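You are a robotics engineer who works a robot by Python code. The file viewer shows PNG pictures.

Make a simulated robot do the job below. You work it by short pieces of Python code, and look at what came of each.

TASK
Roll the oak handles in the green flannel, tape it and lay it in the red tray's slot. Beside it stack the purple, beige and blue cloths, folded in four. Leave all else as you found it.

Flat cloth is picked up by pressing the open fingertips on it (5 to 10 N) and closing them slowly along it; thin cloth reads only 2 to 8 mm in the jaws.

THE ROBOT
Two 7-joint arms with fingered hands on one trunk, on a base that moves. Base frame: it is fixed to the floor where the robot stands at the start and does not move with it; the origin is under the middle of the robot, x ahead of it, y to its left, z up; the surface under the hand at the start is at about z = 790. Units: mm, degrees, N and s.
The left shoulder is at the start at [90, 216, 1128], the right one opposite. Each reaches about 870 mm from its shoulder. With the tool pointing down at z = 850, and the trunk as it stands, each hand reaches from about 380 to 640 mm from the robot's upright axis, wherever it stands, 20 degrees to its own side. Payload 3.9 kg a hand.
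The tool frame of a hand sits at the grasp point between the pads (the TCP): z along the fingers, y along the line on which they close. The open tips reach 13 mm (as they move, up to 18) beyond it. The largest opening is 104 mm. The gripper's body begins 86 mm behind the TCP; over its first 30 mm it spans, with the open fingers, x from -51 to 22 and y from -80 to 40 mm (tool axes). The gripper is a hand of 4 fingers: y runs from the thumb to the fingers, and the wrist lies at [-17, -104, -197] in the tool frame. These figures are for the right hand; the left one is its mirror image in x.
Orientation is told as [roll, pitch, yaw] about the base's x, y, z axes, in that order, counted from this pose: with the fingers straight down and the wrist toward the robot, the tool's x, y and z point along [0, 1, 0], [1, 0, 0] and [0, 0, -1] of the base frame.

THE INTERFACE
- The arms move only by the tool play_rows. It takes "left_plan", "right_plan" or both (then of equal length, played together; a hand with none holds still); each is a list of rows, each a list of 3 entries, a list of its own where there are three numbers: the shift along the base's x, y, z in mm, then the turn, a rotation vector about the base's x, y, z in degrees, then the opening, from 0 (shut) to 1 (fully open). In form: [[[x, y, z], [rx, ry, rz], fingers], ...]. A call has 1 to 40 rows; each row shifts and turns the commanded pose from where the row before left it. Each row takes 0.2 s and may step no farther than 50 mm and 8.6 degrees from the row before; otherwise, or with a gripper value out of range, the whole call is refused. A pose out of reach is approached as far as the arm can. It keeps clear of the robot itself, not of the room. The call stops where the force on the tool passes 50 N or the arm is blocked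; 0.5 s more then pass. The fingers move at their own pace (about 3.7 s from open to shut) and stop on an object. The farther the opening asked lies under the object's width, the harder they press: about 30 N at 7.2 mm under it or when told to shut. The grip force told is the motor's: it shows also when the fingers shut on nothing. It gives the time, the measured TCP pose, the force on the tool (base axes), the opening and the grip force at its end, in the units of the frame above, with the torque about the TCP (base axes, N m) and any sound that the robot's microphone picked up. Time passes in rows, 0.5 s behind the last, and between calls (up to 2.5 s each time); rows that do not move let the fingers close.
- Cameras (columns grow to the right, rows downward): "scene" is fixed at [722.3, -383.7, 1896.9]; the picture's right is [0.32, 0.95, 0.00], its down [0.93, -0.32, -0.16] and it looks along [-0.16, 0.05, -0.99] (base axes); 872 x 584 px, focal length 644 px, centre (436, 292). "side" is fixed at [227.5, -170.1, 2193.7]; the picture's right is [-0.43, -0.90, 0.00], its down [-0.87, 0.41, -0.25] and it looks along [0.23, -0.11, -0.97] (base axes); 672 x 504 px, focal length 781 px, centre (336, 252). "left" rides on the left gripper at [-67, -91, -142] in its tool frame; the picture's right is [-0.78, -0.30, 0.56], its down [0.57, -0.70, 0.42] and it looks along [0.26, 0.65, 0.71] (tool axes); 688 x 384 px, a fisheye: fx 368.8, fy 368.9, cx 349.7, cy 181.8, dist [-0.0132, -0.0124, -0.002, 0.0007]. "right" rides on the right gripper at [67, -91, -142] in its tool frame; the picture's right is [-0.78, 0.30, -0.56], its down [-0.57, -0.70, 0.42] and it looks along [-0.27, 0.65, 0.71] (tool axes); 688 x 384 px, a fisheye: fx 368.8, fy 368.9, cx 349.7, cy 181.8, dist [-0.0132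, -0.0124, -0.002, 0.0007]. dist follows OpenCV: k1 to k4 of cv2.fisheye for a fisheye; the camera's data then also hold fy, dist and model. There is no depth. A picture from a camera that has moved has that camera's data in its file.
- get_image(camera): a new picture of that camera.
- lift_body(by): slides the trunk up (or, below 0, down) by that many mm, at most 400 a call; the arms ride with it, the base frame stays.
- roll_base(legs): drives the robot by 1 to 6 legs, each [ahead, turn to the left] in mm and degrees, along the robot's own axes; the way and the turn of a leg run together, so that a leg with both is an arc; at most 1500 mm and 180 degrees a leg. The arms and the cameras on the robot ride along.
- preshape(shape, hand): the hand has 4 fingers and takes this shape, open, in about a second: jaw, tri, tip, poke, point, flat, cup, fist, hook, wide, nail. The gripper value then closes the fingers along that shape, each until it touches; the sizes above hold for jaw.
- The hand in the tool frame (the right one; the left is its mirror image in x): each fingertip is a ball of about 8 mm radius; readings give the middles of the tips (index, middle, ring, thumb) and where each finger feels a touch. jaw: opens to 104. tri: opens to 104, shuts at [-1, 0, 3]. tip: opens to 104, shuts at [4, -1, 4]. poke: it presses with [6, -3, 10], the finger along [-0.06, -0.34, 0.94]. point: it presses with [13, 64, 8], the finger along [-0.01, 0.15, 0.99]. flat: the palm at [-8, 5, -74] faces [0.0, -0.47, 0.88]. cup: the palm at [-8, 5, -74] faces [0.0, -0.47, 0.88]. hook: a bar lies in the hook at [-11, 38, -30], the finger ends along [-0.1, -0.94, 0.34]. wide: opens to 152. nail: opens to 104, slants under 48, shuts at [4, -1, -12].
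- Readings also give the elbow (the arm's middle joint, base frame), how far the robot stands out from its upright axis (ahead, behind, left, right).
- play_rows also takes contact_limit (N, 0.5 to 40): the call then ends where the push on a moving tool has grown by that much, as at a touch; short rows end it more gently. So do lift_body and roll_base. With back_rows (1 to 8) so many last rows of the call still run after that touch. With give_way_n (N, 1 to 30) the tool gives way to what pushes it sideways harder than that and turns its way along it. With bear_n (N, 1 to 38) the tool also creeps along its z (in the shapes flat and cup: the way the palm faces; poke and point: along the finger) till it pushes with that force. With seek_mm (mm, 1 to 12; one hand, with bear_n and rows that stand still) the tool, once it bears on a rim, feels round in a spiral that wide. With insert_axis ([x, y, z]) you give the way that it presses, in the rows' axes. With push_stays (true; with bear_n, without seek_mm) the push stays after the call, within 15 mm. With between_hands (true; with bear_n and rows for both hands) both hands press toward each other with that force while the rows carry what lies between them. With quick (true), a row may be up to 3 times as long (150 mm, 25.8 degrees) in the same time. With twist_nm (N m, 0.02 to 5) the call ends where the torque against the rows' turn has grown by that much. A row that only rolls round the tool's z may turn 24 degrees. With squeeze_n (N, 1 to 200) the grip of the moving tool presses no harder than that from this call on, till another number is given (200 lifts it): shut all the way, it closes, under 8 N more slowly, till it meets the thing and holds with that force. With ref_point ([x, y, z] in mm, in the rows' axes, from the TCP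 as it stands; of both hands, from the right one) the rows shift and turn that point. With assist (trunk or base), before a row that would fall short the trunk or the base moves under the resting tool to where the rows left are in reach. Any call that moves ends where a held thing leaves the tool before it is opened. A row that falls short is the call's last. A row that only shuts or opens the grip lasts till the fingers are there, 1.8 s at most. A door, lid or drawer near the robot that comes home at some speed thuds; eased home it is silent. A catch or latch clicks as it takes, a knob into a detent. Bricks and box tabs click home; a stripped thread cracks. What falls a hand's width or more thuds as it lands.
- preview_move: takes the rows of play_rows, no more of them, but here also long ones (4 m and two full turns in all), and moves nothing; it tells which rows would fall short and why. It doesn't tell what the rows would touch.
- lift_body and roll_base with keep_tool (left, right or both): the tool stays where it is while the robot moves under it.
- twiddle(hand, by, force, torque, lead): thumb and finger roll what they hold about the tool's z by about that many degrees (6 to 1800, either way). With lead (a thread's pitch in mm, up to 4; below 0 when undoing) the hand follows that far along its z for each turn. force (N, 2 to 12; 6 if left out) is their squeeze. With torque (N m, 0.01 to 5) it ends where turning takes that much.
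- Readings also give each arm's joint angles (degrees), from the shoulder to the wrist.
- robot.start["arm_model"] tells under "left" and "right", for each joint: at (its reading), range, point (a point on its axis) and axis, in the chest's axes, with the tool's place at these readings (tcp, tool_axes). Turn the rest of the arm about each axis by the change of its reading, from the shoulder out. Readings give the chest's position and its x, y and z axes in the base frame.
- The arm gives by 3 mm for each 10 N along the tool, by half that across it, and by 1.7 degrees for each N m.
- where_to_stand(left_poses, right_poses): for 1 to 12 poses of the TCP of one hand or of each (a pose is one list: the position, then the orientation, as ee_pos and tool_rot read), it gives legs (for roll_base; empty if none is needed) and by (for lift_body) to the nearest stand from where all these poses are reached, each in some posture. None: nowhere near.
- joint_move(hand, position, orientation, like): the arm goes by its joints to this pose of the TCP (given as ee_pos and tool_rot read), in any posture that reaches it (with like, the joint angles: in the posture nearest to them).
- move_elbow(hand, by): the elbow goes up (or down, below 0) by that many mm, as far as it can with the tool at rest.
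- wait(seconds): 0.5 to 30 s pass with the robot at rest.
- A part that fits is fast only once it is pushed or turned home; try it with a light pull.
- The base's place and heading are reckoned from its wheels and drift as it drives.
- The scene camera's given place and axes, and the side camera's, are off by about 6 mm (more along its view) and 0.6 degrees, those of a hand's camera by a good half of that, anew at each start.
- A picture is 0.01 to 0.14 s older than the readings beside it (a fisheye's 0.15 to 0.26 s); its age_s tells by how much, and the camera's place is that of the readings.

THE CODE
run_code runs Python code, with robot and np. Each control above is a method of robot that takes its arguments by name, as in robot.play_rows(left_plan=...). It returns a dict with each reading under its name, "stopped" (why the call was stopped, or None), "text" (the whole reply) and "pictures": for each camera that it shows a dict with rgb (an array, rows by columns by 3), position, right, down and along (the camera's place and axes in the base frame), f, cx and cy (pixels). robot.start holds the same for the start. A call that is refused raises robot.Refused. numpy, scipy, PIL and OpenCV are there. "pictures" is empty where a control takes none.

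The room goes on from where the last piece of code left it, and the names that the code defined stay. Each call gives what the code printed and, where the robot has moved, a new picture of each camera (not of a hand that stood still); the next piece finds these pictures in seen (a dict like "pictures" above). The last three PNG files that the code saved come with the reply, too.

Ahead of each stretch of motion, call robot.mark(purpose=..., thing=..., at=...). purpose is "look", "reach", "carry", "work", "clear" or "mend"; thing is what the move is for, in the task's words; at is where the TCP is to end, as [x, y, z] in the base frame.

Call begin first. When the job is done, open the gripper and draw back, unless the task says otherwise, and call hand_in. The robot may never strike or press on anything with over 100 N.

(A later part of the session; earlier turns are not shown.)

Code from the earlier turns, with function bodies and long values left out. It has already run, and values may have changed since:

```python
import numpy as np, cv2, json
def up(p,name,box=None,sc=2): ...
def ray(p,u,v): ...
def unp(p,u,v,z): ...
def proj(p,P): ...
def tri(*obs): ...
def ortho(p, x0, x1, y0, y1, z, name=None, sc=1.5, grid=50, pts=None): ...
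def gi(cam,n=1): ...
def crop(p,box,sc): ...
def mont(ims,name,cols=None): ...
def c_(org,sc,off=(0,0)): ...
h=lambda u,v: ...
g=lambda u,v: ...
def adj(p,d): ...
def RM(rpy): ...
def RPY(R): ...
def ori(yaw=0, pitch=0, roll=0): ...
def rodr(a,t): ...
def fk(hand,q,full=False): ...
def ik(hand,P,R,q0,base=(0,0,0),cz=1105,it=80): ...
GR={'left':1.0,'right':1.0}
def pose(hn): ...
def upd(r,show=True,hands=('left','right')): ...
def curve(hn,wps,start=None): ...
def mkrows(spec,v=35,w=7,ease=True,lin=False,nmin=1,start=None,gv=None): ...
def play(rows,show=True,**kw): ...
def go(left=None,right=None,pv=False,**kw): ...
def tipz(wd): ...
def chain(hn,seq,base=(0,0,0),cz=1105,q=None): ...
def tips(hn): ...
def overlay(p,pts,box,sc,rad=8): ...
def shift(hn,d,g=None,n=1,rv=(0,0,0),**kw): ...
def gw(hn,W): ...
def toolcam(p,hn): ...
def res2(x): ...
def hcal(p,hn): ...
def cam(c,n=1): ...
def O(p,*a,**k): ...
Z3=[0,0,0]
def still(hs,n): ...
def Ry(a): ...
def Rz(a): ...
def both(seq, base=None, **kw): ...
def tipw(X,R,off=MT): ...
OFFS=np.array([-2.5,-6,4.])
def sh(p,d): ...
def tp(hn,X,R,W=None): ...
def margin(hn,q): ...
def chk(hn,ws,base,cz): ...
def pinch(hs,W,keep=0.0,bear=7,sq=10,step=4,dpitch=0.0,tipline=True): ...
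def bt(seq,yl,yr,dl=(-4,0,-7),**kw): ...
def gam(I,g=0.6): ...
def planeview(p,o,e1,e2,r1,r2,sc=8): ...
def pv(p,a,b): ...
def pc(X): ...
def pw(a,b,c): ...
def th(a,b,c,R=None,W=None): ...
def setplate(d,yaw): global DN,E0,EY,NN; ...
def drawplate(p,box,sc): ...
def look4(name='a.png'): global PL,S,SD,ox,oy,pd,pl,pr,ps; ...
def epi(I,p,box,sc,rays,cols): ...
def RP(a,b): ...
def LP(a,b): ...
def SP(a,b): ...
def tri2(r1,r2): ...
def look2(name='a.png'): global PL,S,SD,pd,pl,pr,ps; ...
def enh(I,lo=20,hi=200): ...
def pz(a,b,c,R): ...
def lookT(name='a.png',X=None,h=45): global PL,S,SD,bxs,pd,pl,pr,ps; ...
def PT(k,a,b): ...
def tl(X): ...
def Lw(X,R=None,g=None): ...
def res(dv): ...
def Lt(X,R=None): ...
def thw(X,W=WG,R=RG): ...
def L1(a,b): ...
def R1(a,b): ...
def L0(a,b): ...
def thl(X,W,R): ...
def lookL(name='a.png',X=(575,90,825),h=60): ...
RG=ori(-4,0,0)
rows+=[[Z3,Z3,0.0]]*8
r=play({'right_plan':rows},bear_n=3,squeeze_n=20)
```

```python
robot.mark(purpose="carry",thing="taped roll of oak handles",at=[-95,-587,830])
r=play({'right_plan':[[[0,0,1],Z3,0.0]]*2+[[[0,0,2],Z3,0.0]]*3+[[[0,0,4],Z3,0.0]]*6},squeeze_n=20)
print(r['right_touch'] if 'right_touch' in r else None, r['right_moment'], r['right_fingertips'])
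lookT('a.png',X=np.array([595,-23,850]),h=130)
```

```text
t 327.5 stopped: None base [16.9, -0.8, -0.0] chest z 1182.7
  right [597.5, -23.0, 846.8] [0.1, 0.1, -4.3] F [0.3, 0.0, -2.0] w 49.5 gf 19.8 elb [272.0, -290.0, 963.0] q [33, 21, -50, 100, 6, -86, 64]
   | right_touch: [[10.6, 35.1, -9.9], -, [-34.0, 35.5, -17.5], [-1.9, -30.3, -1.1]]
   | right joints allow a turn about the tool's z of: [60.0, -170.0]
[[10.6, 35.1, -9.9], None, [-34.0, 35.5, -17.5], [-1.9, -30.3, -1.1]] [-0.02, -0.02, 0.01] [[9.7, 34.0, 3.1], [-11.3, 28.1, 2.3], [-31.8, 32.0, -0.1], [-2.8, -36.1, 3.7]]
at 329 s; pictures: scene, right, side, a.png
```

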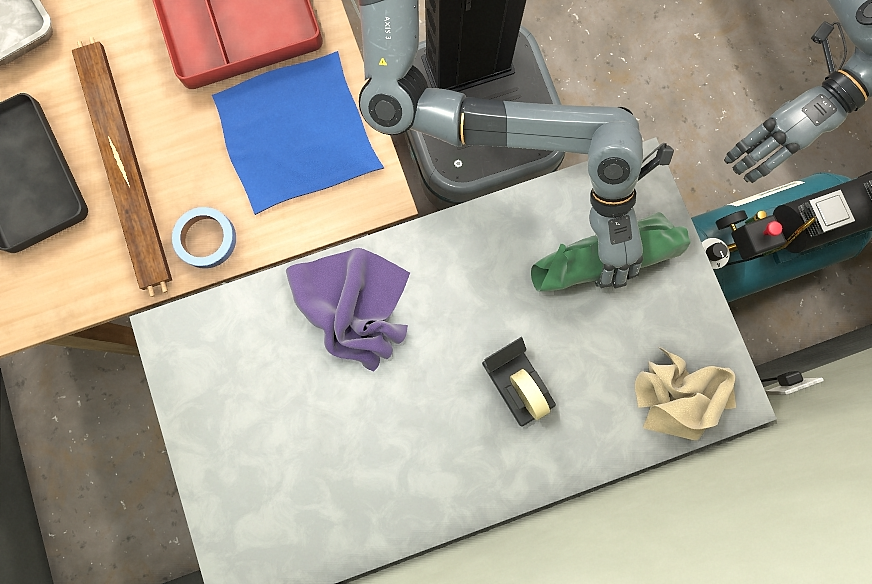

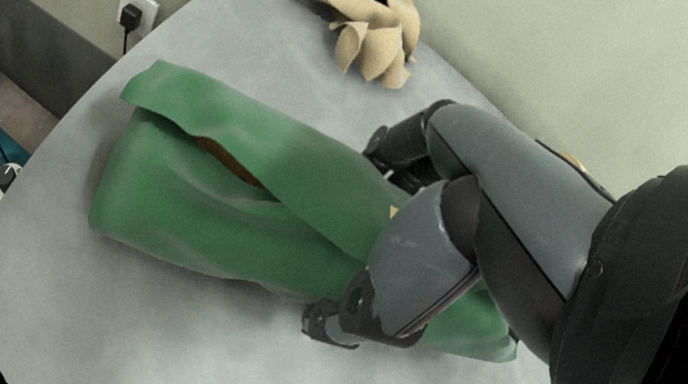

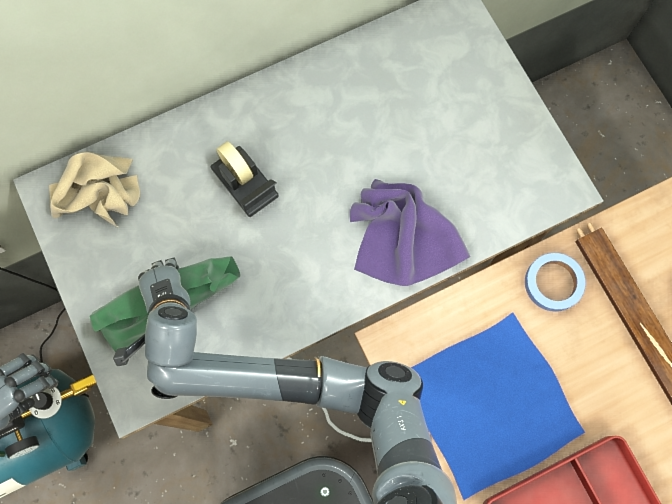

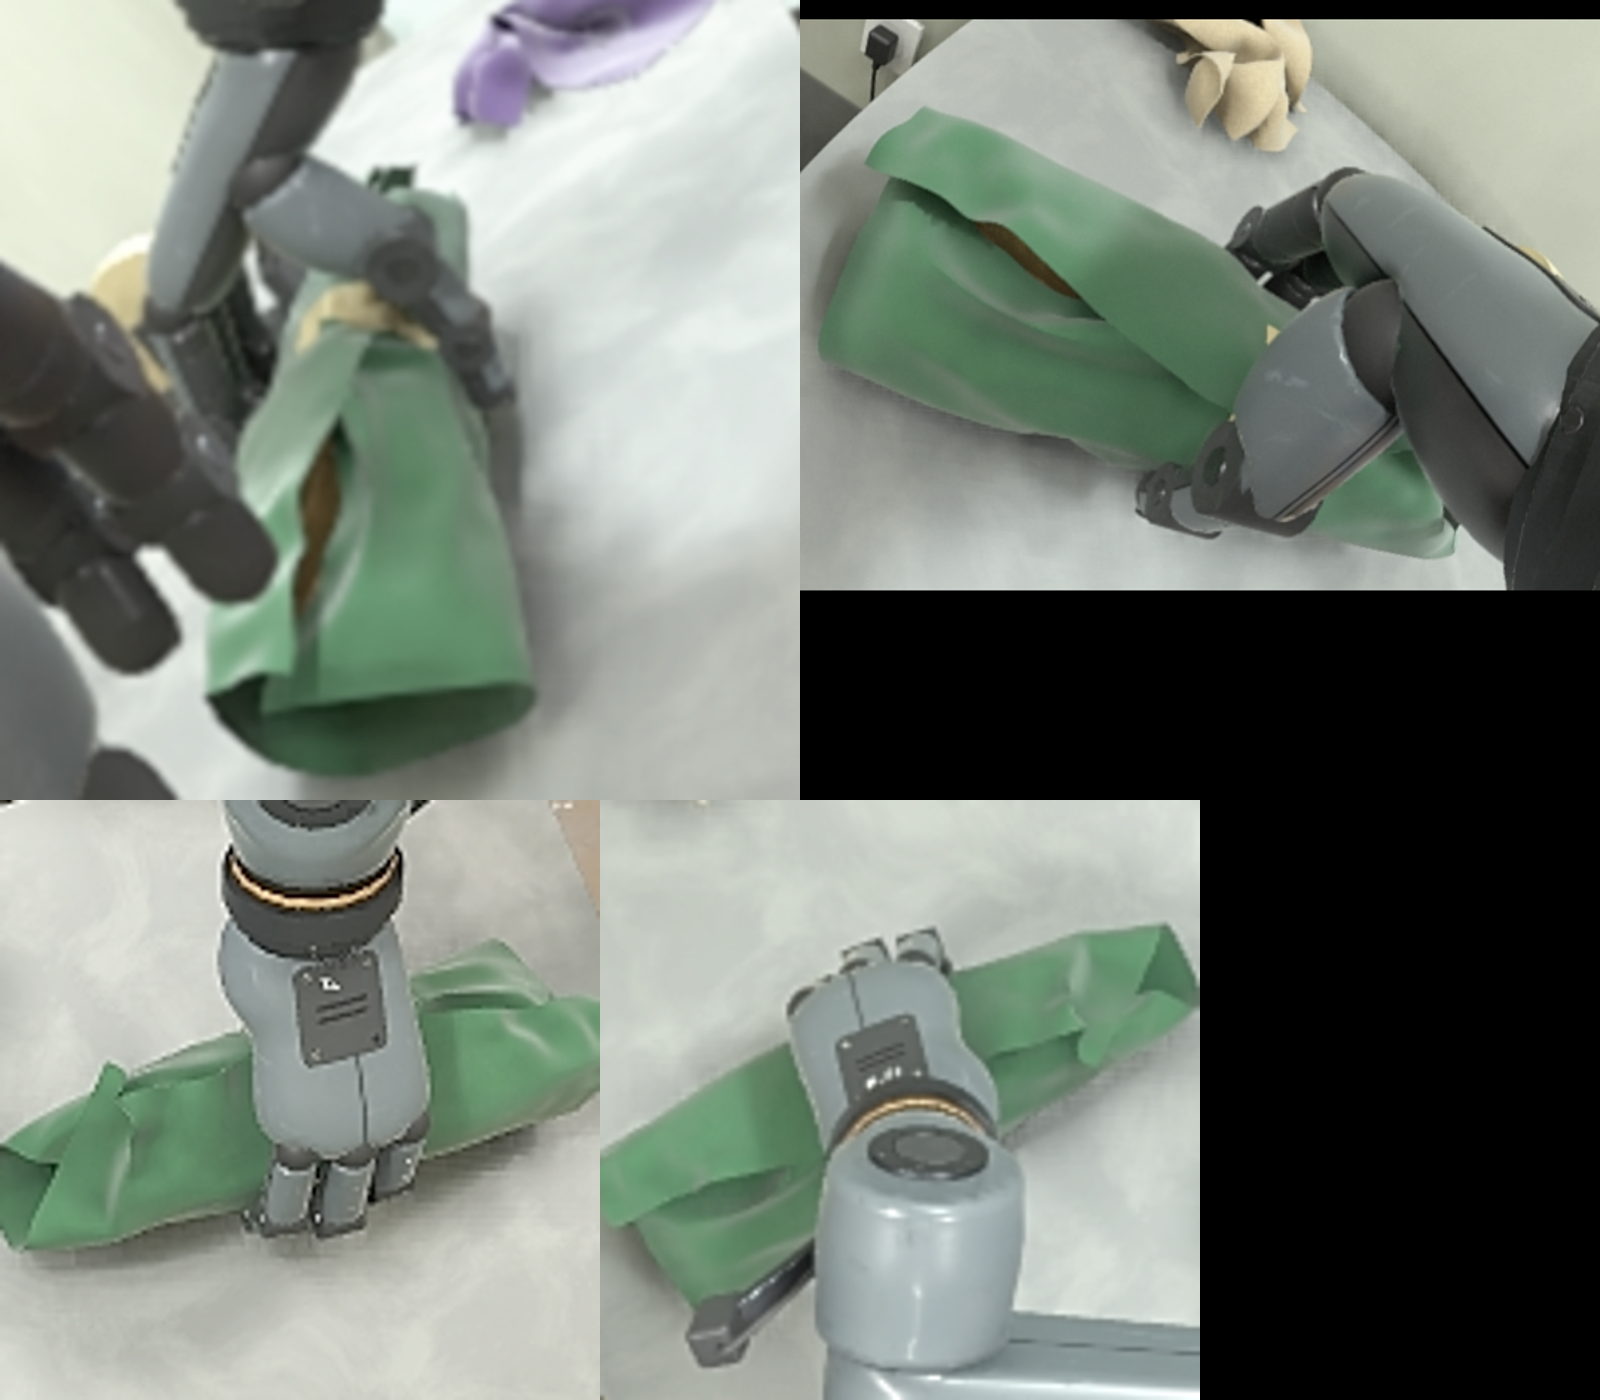

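```python
path=[((595,-40,905),ori(-6,0,0),0.0),((520,-300,940),ori(-32,0,0),0.0),((280,-530,940),ori(-64,0,0),0.0),((-60,-587,930),ori(-90,0,0),0.0)]
path=[(np.array(p,float),R,g) for p,R,g in path]
go(right=path,v=24,w=3,pv=True)
```

```text
44 rows: every row is in reach
right fingertips at the last pose, as now bent (base frame): [[-50.0, -622.0, 927.0], [-71.0, -616.0, 927.0], [-92.0, -619.0, 930.0], [-62.0, -552.0, 927.0]]
at 329 s; pictures: scene, side
```

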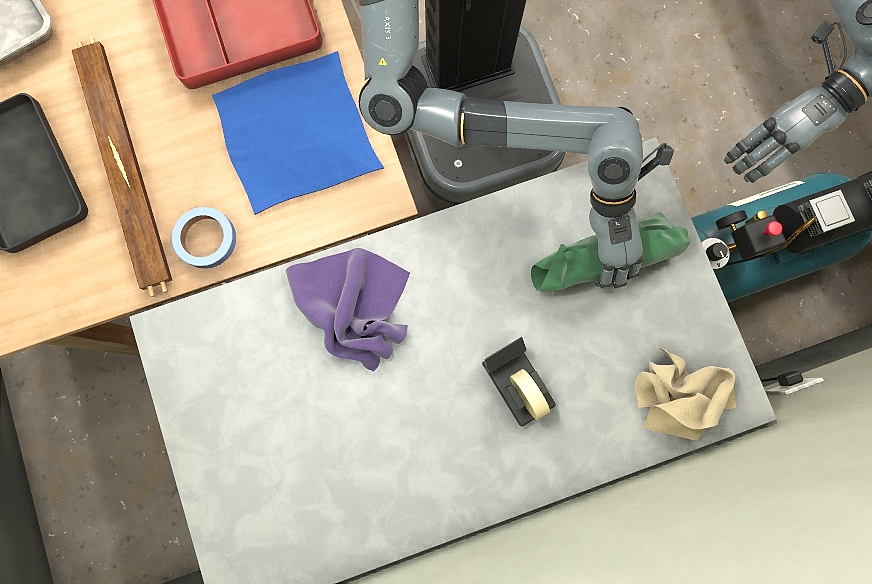

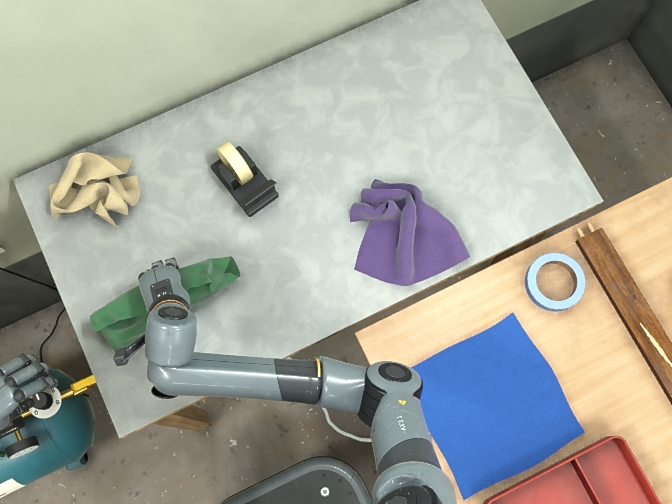

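```python
S0=sh(cam('scene',10),OFFS);SD0=sh(cam('side',10),OFFS)
rows=mkrows({'right':path},v=27,w=3.3);print(len(rows['right_plan']))
r=play(rows,squeeze_n=20)
print(r['right_touch'] if 'right_touch' in r else None, r['right_moment'], r['right_fingertips'])
pr=cam('right',10)
mont([gam(crop(pr,(0,0,688,384),2),0.8)],'a.png',1)
```

```text
39
t 337.5 stopped: None base [16.9, -0.8, -0.0] chest z 1183.2
  right [-60.4, -587.7, 930.8] [-0.1, 0.0, -89.8] F [0.3, 0.1, -1.7] w 48.3 gf 19.7 elb [188.0, -356.1, 944.1] q [22, 23, 122, 131, -10, -107, -42]
   | right_touch: [[10.4, 35.3, -12.3], -, [-32.8, 36.0, -29.1], [-1.4, -33.6, -17.1]]
   | right joints allow a turn about the tool's z of: [220.0, -10.0]
[[10.4, 35.3, -12.3], None, [-32.8, 36.0, -29.1], [-1.4, -33.6, -17.1]] [-0.02, 0.08, 0.0] [[10.2, 34.4, 3.9], [-11.2, 26.0, 3.6], [-31.8, 25.7, 0.0], [-1.7, -36.2, 3.3]]
at 338 s; pictures: scene, right, side, a.png
```

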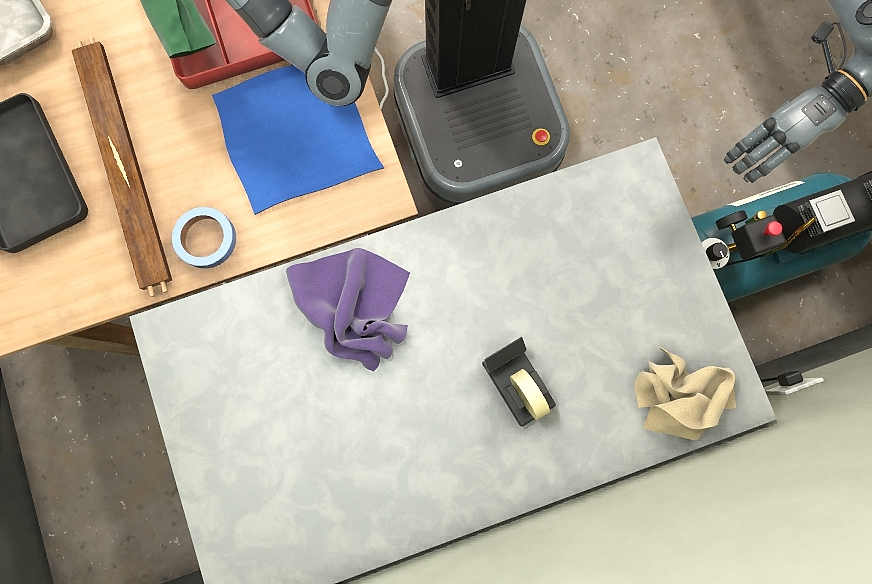

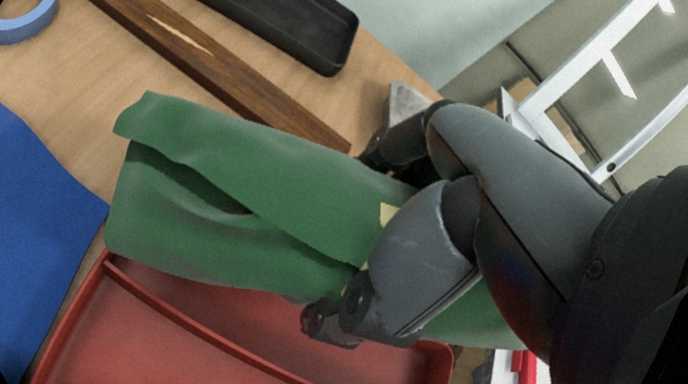

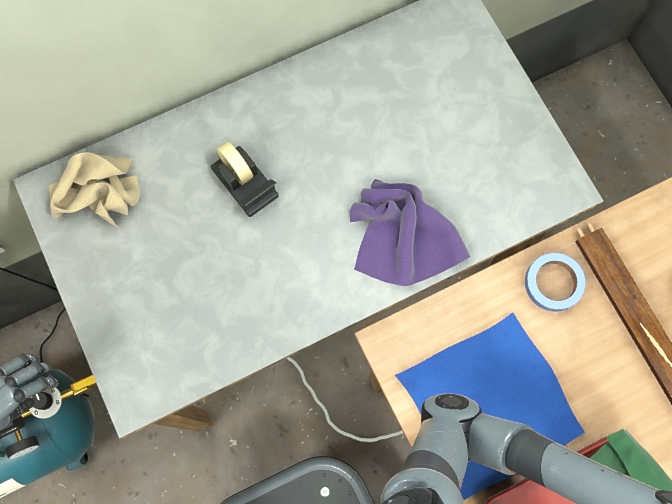

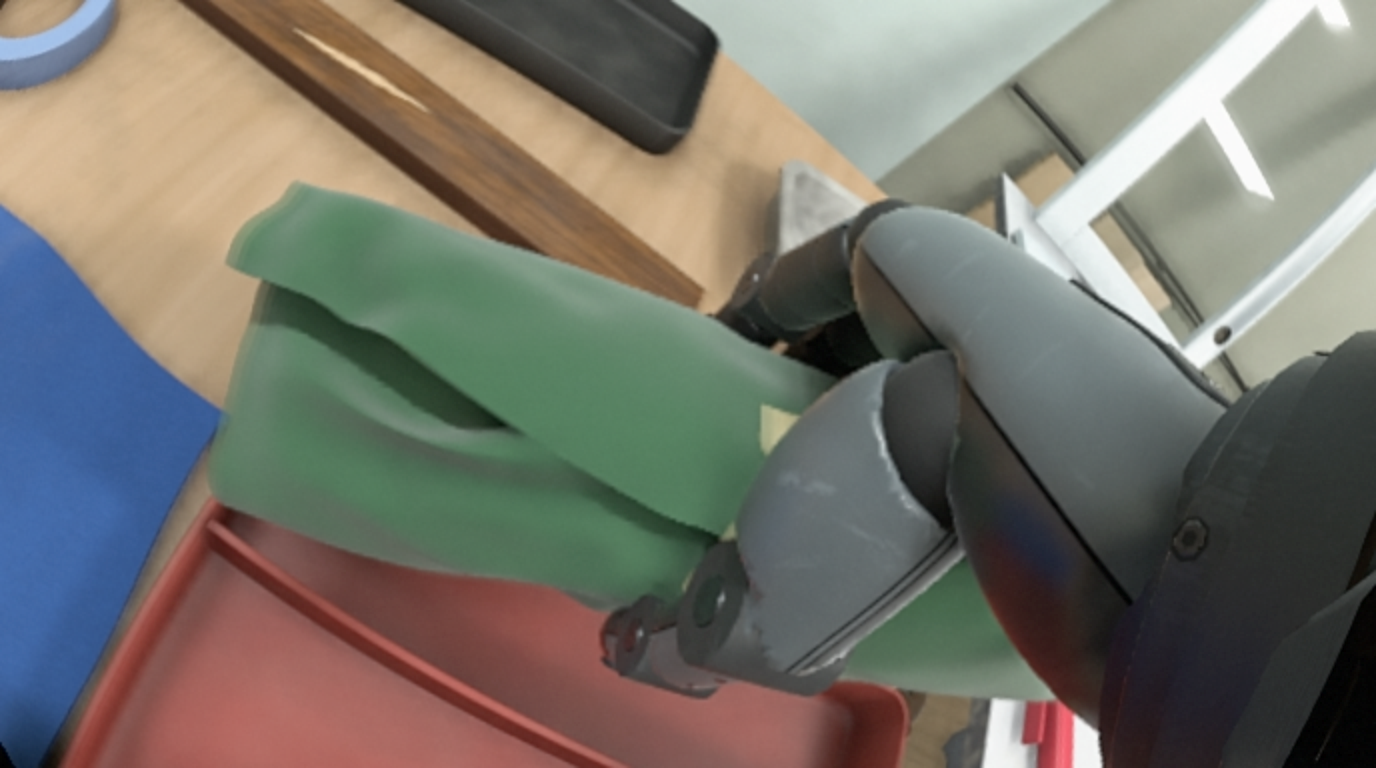

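```python
mont([gam(crop(S0,(140,0,340,100),6),0.8),gam(crop(SD0,(472,404,672,504),6),0.8),gam(crop(pr,(0,220,240,384),5),0.7),gam(crop(pr,(280,280,520,384),5),0.7)],'a.png',2)
O(pr,-350,150,-720,-330,820,sc=2.5,grid=50).save('b.png')
```

```text
at 338 s; pictures: b.png
```

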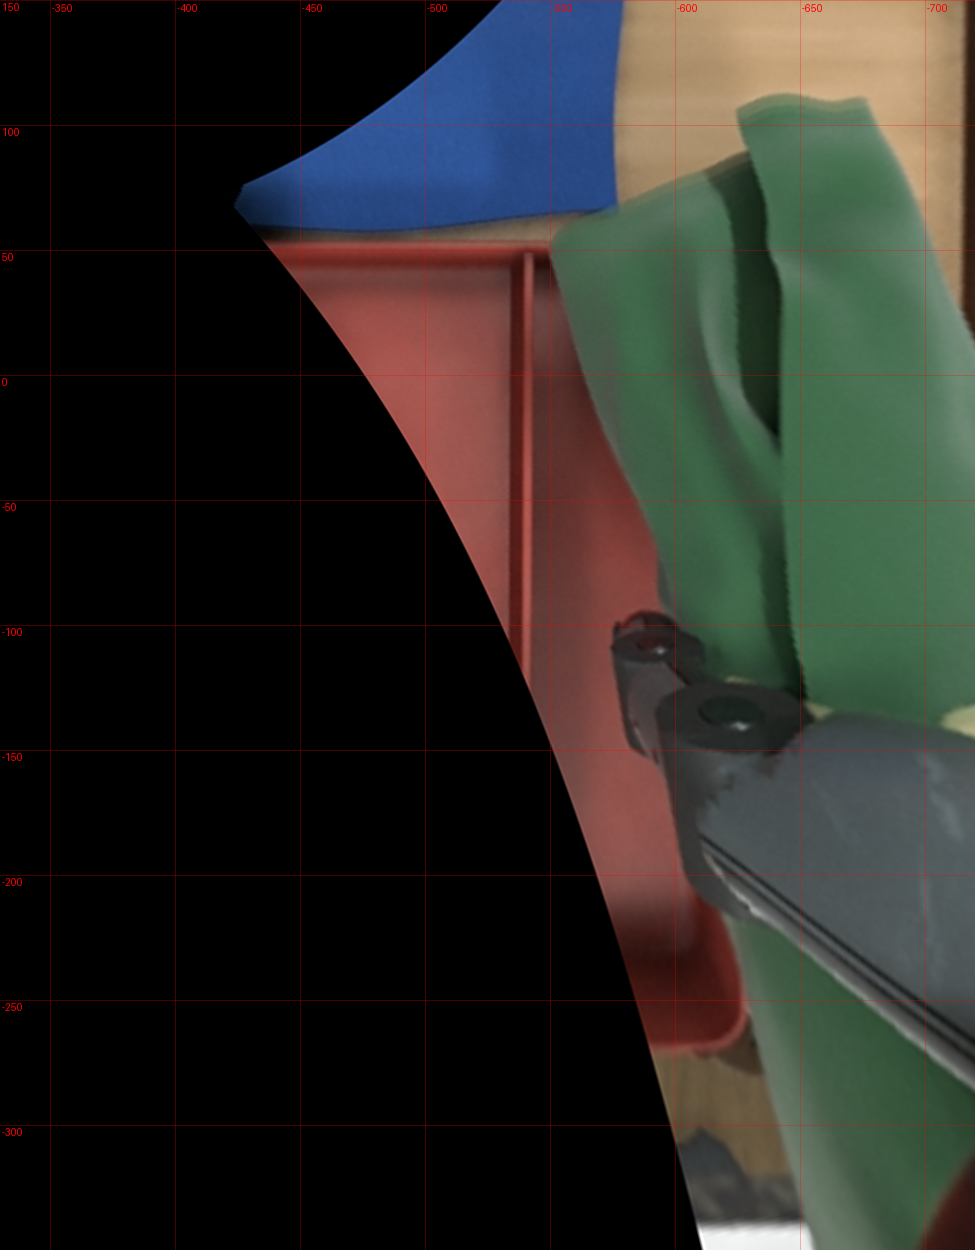

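View a.png

```text
The path a.png is not an absolute path, it should start with `/`. Maybe you meant /a.png?
```

```python
import os;print(os.getcwd())
mont([O(S0,-150,100,-680,-330,820,sc=2.5,grid=50),O(SD0,-150,100,-680,-330,820,sc=2.5,grid=50),gam(crop(S0,(140,0,340,100),4.4),0.8),gam(crop(SD0,(472,404,672,504),4.4),0.8)],'a.png',2)
```

```text
/workdir/runs/start0
at 338 s; pictures: a.png
```

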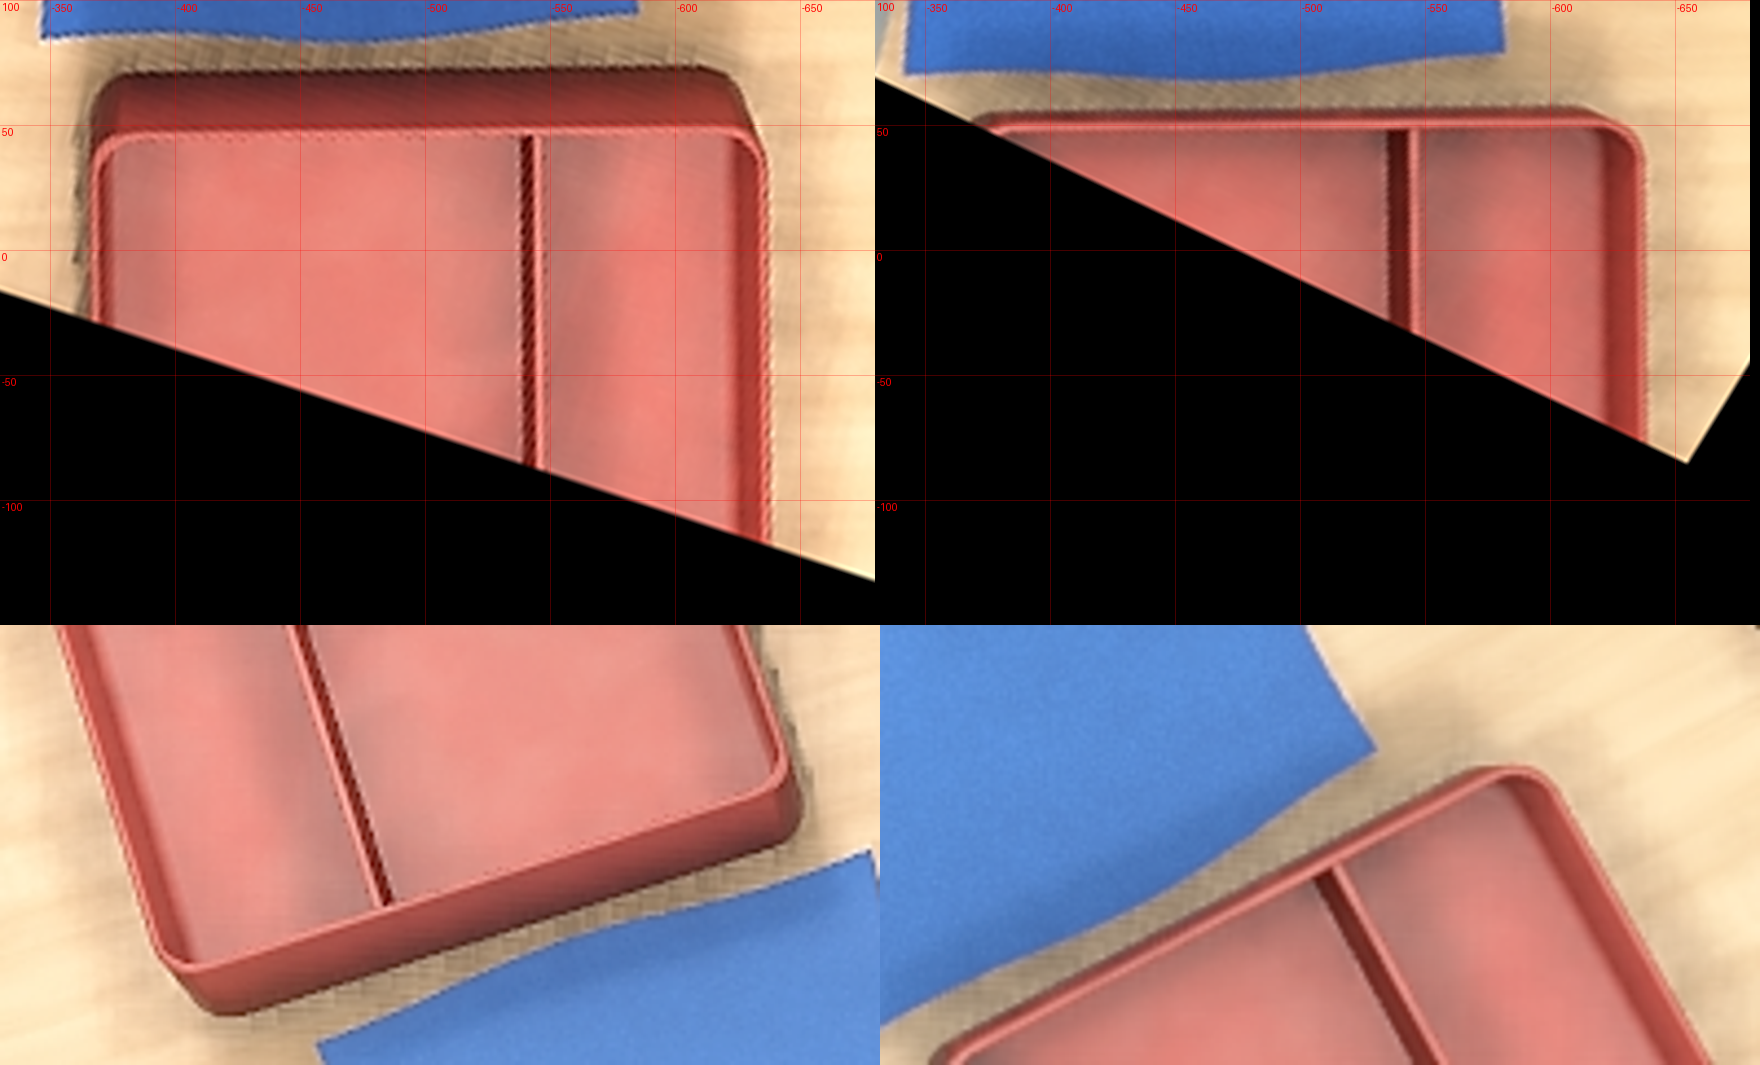

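```python
S=sh(cam('scene',10),OFFS);SD=sh(cam('side',10),OFFS)
mont([O(S,-150,150,-700,-450,915,sc=3,grid=25),O(SD,-150,150,-700,-450,915,sc=3,grid=25),O(pr,-200,100,-700,-450,915,sc=3,grid=25)],'a.png',3)
```

```text
at 338 s; pictures: none, as the robot has not moved
```

View /workdir/runs/start0/a.png

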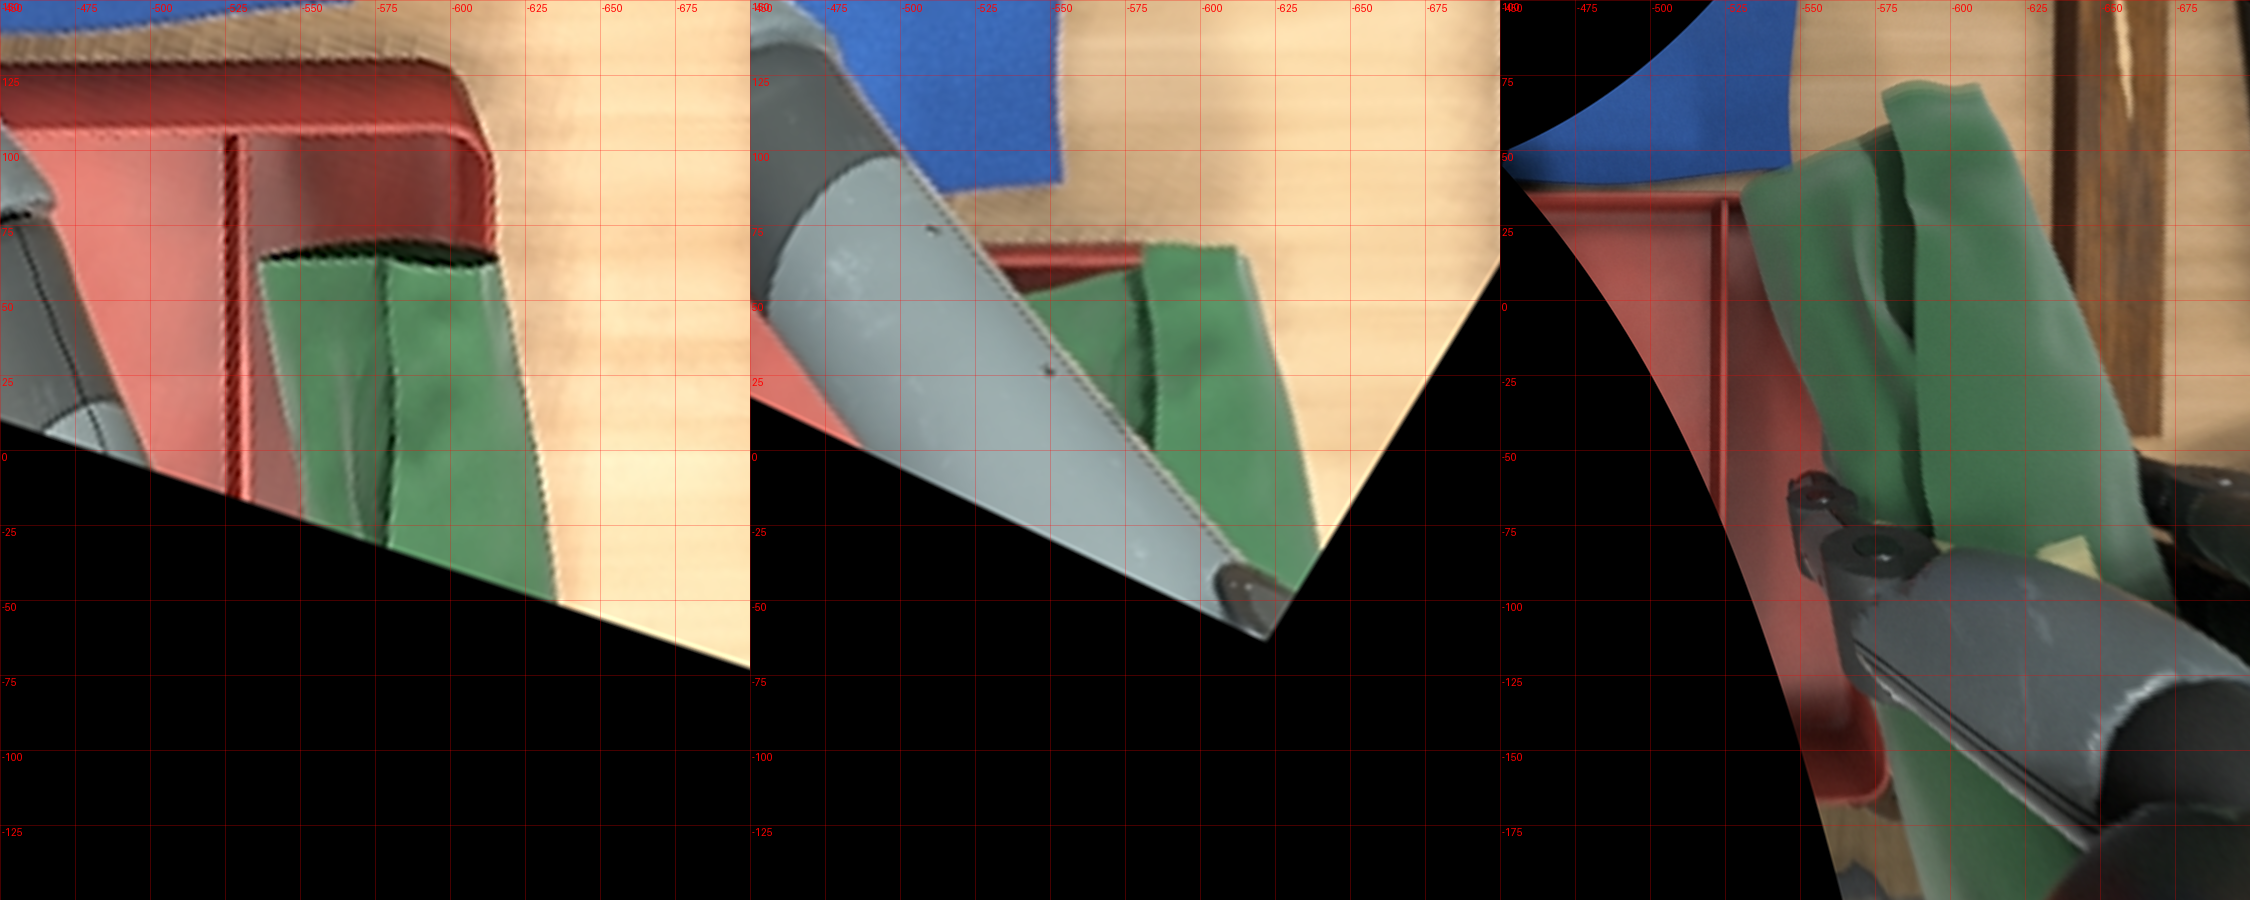

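```python
print(os.listdir('.')[:50])
mont([O(S,-150,150,-700,-450,915,sc=2.6,grid=25),O(SD,-150,150,-700,-450,915,sc=2.6,grid=25),O(pr,-200,100,-700,-450,915,sc=2.6,grid=25)],'c.png',3)
```

```text
['now.json', '.link', '.new', 'a.png', '.mark', 'c.png', '.shown', 'printed.txt', 'pics', 'b.png']
at 338 s; pictures: c.png
```

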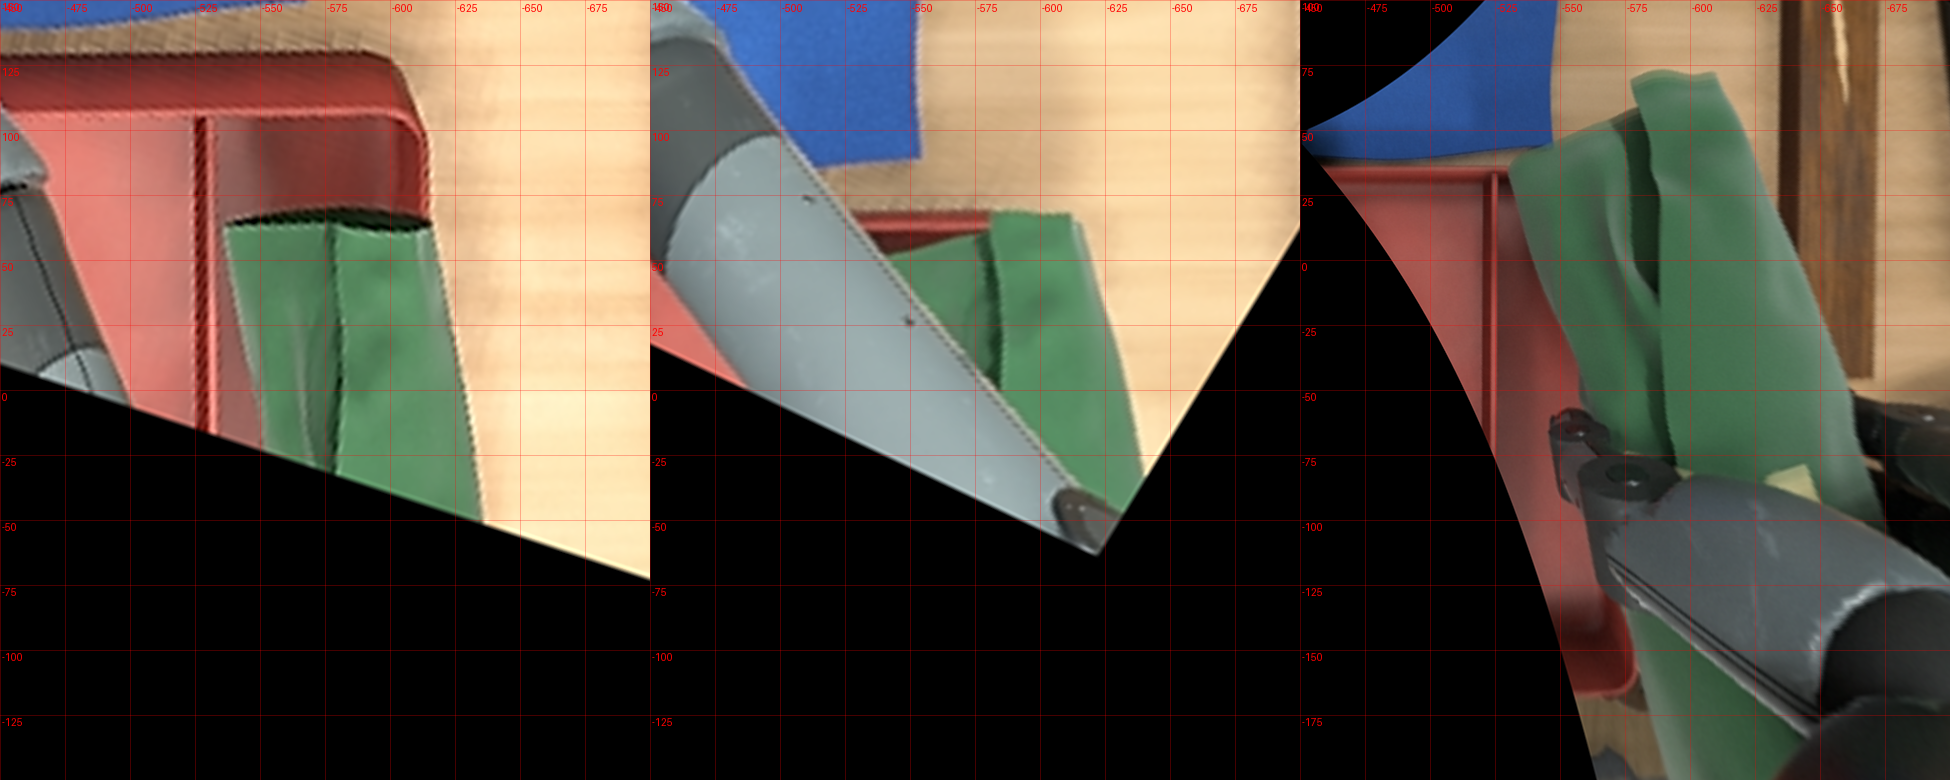

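```python
NI=[0]
def nm():
    NI[0]+=1;return 'p%d.png'%NI[0]
robot.mark(purpose="carry",thing="taped roll into the red tray's slot",at=[-103,-586,840])
r=go(right=[(np.array([-98,-586,905.]),ori(-94,0,0),0.0),(np.array([-103,-586,868.]),ori(-95,0,0),0.0)],v=14,w=3,squeeze_n=20)
pr=cam('right',10);S=sh(cam('scene',10),OFFS);SD=sh(cam('side',10),OFFS)
mont([O(S,-150,100,-680,-480,835,sc=3,grid=25),O(SD,-150,100,-680,-480,835,sc=3,grid=25),O(pr,-300,100,-700,-500,830,sc=2.4,grid=25),gam(crop(pr,(0,0,688,384),2),0.8)],nm(),3)
```

```text
t 339.7 stopped: None base [16.9, -0.8, -0.0] chest z 1183.4
  right [-103.0, -586.2, 867.0] [-0.2, 0.1, -95.3] F [0.0, 0.0, -1.7] w 48.3 gf 20.0 elb [181.9, -343.0, 935.0] q [22, 21, 131, 124, -7, -96, -43]
   | right_touch: [[11.1, 34.0, -12.6], -, [-33.4, 36.3, -29.4], [-1.0, -32.8, -16.4]]
   | right joints allow a turn about the tool's z of: [180.0, -160.0]
at 340 s; pictures: scene, right, side, p1.png
```

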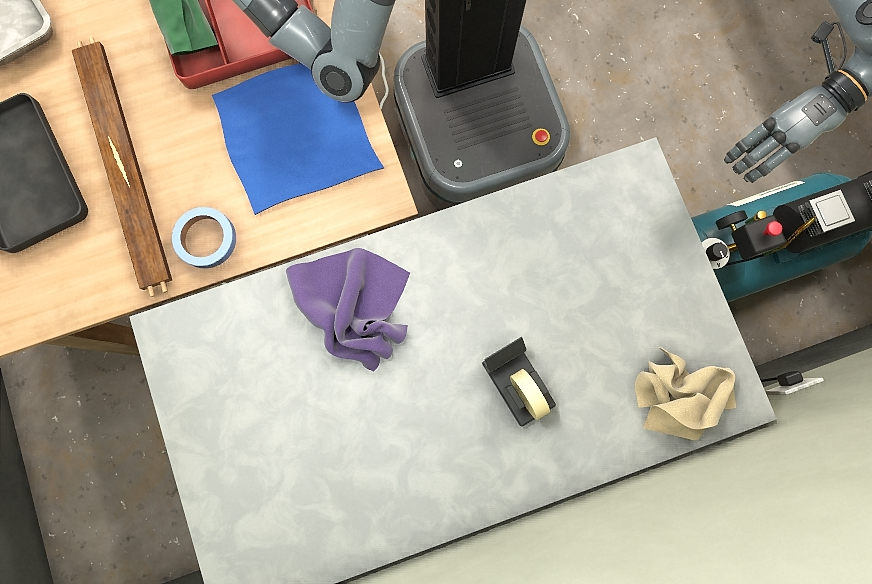

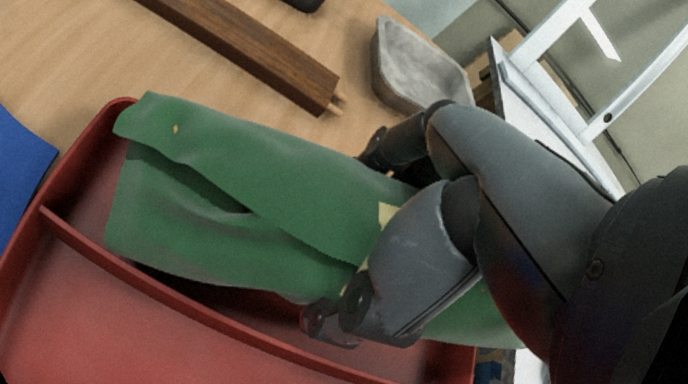

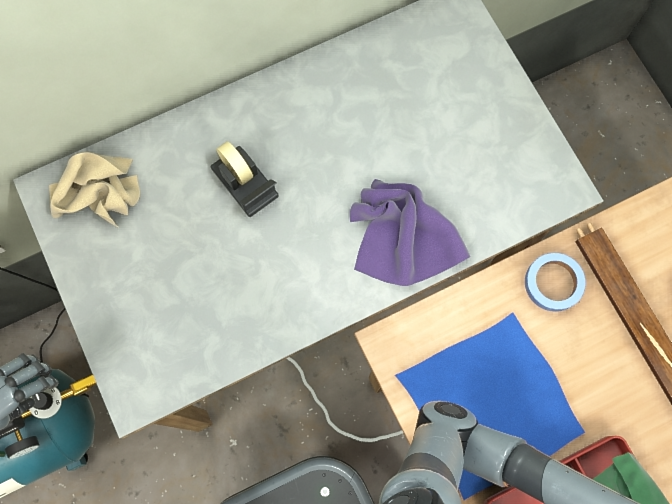

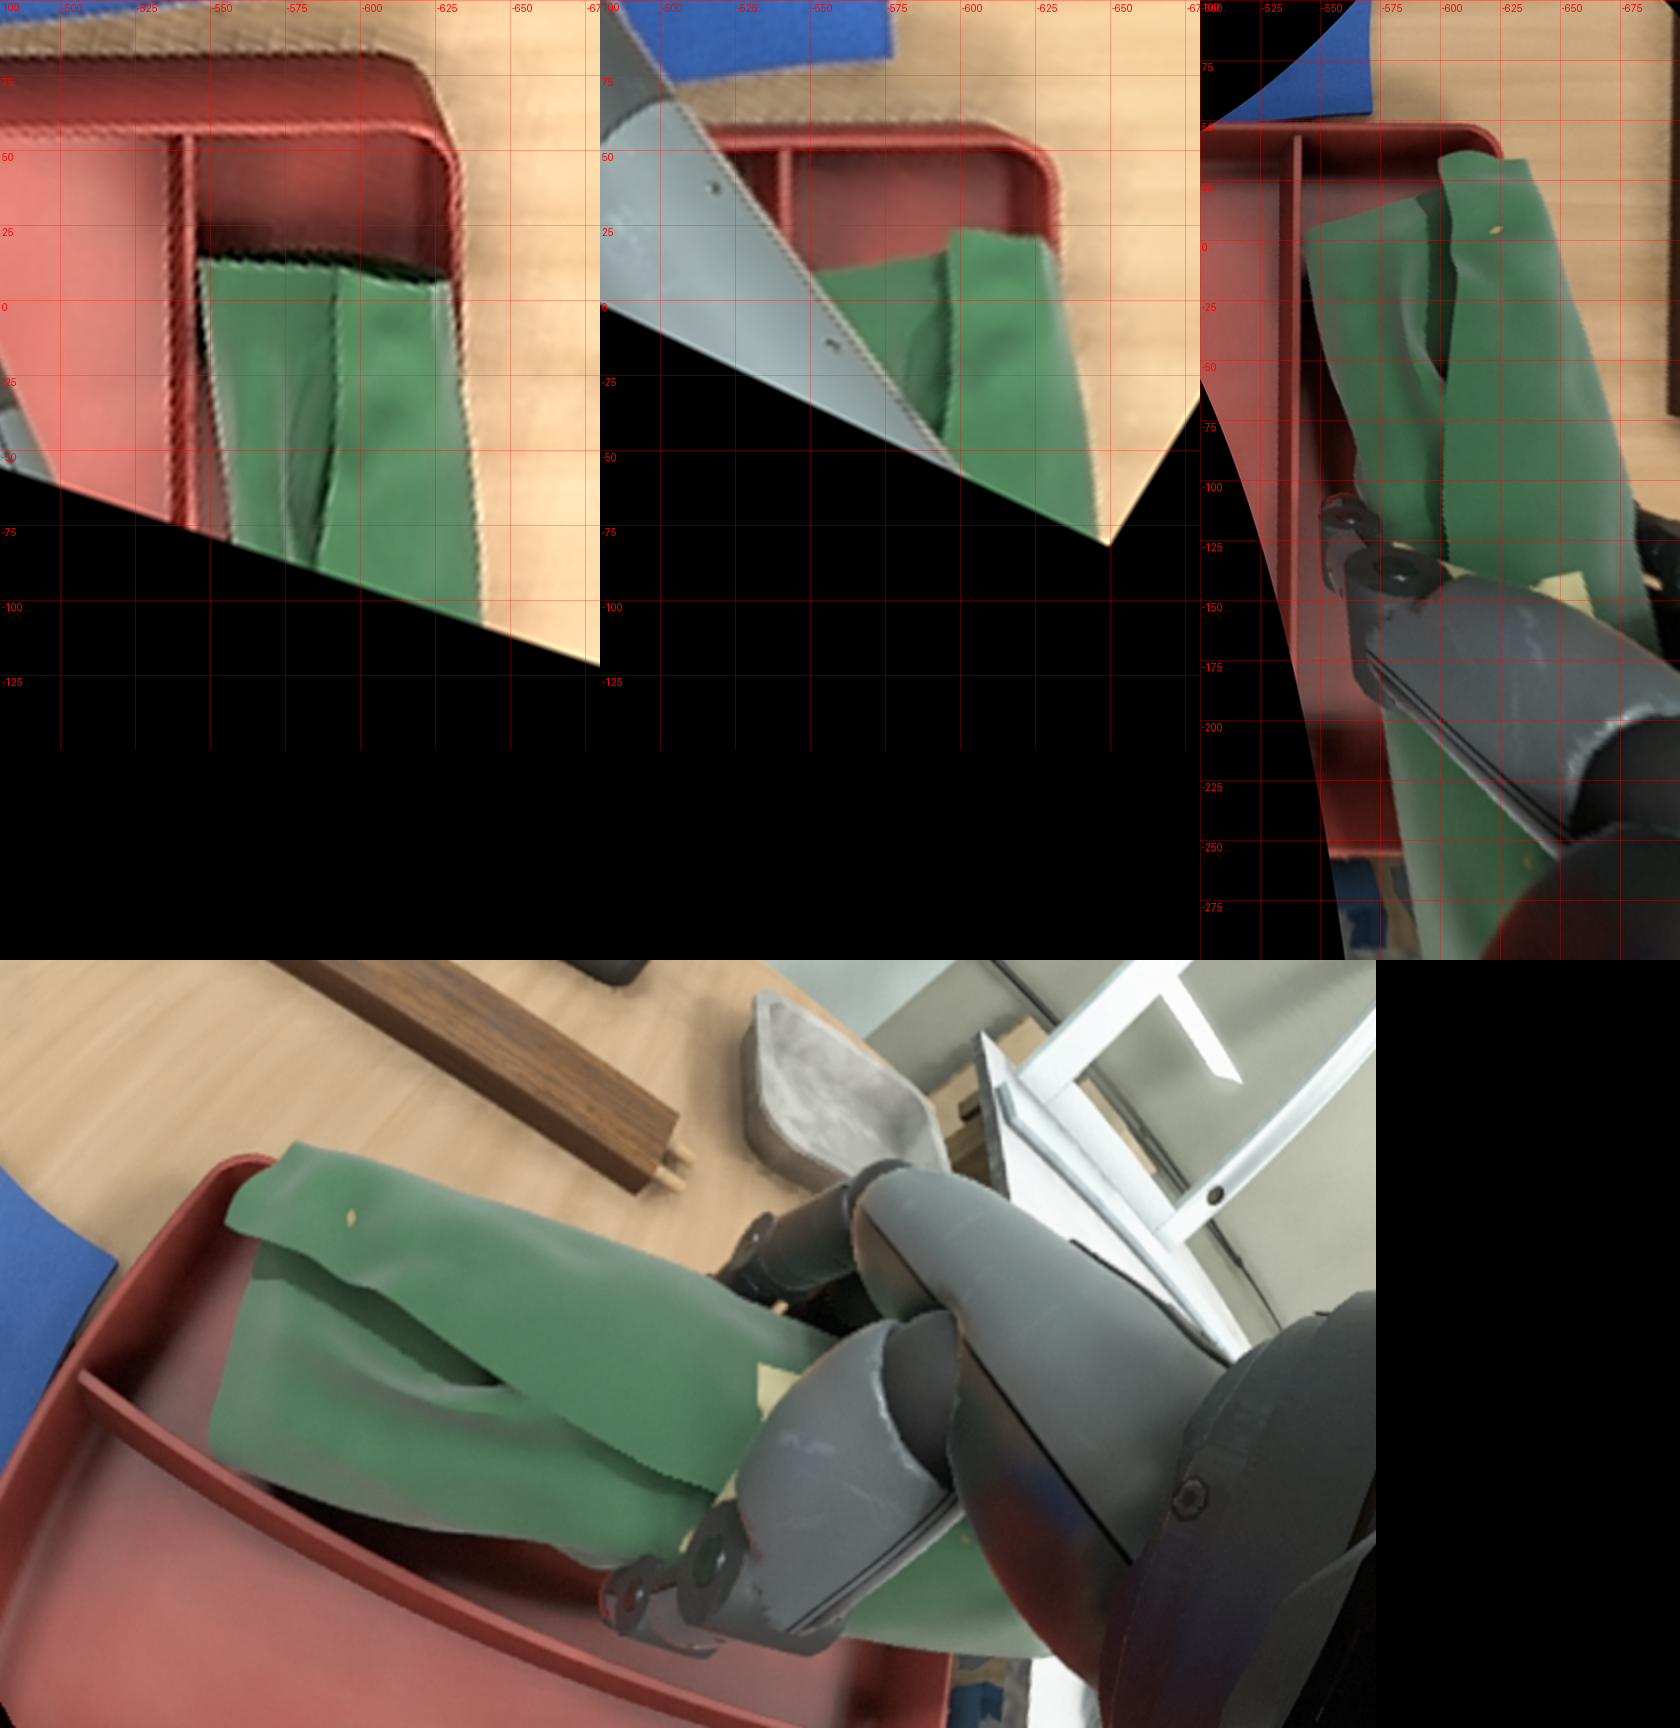

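```python
r=go(right=[(np.array([-100,-587,850.]),ori(-95,0,0),0.0),(np.array([-100,-587,828.]),ori(-95,0,0),0.0)],v=4,w=3,ease=False,squeeze_n=20,contact_limit=3)
print(r['right_moment'],r['right_fingertips'])
pr=cam('right',10);S=sh(cam('scene',10),OFFS);SD=sh(cam('side',10),OFFS)
mont([O(S,-150,100,-680,-480,824,sc=3,grid=25),O(SD,-150,100,-680,-480,824,sc=3,grid=25),O(pr,-300,100,-700,-500,824,sc=2.4,grid=25),gam(crop(pr,(0,0,688,384),2),0.8)],nm(),3)
```

```text
t 342.3 stopped: None base [16.9, -0.8, -0.0] chest z 1183.4
  right [-99.8, -587.1, 828.8] [0.2, 0.0, -94.8] F [-0.1, 0.1, -1.6] w 48.3 gf 20.4 elb [187.8, -326.7, 930.0] q [23, 18, 134, 121, -4, -90, -45]
   | right_touch: [[11.2, 34.5, -13.0], -, [-32.5, 35.6, -29.2], [-0.7, -32.6, -16.7]]
   | right joints allow a turn about the tool's z of: [180.0, -210.0]
[-0.02, 0.03, 0.02] [[9.9, 31.9, 3.6], [-11.2, 26.0, 3.6], [-31.8, 25.7, 0.0], [-1.7, -36.2, 3.3]]
at 343 s; pictures: scene, right, side, p2.png
```

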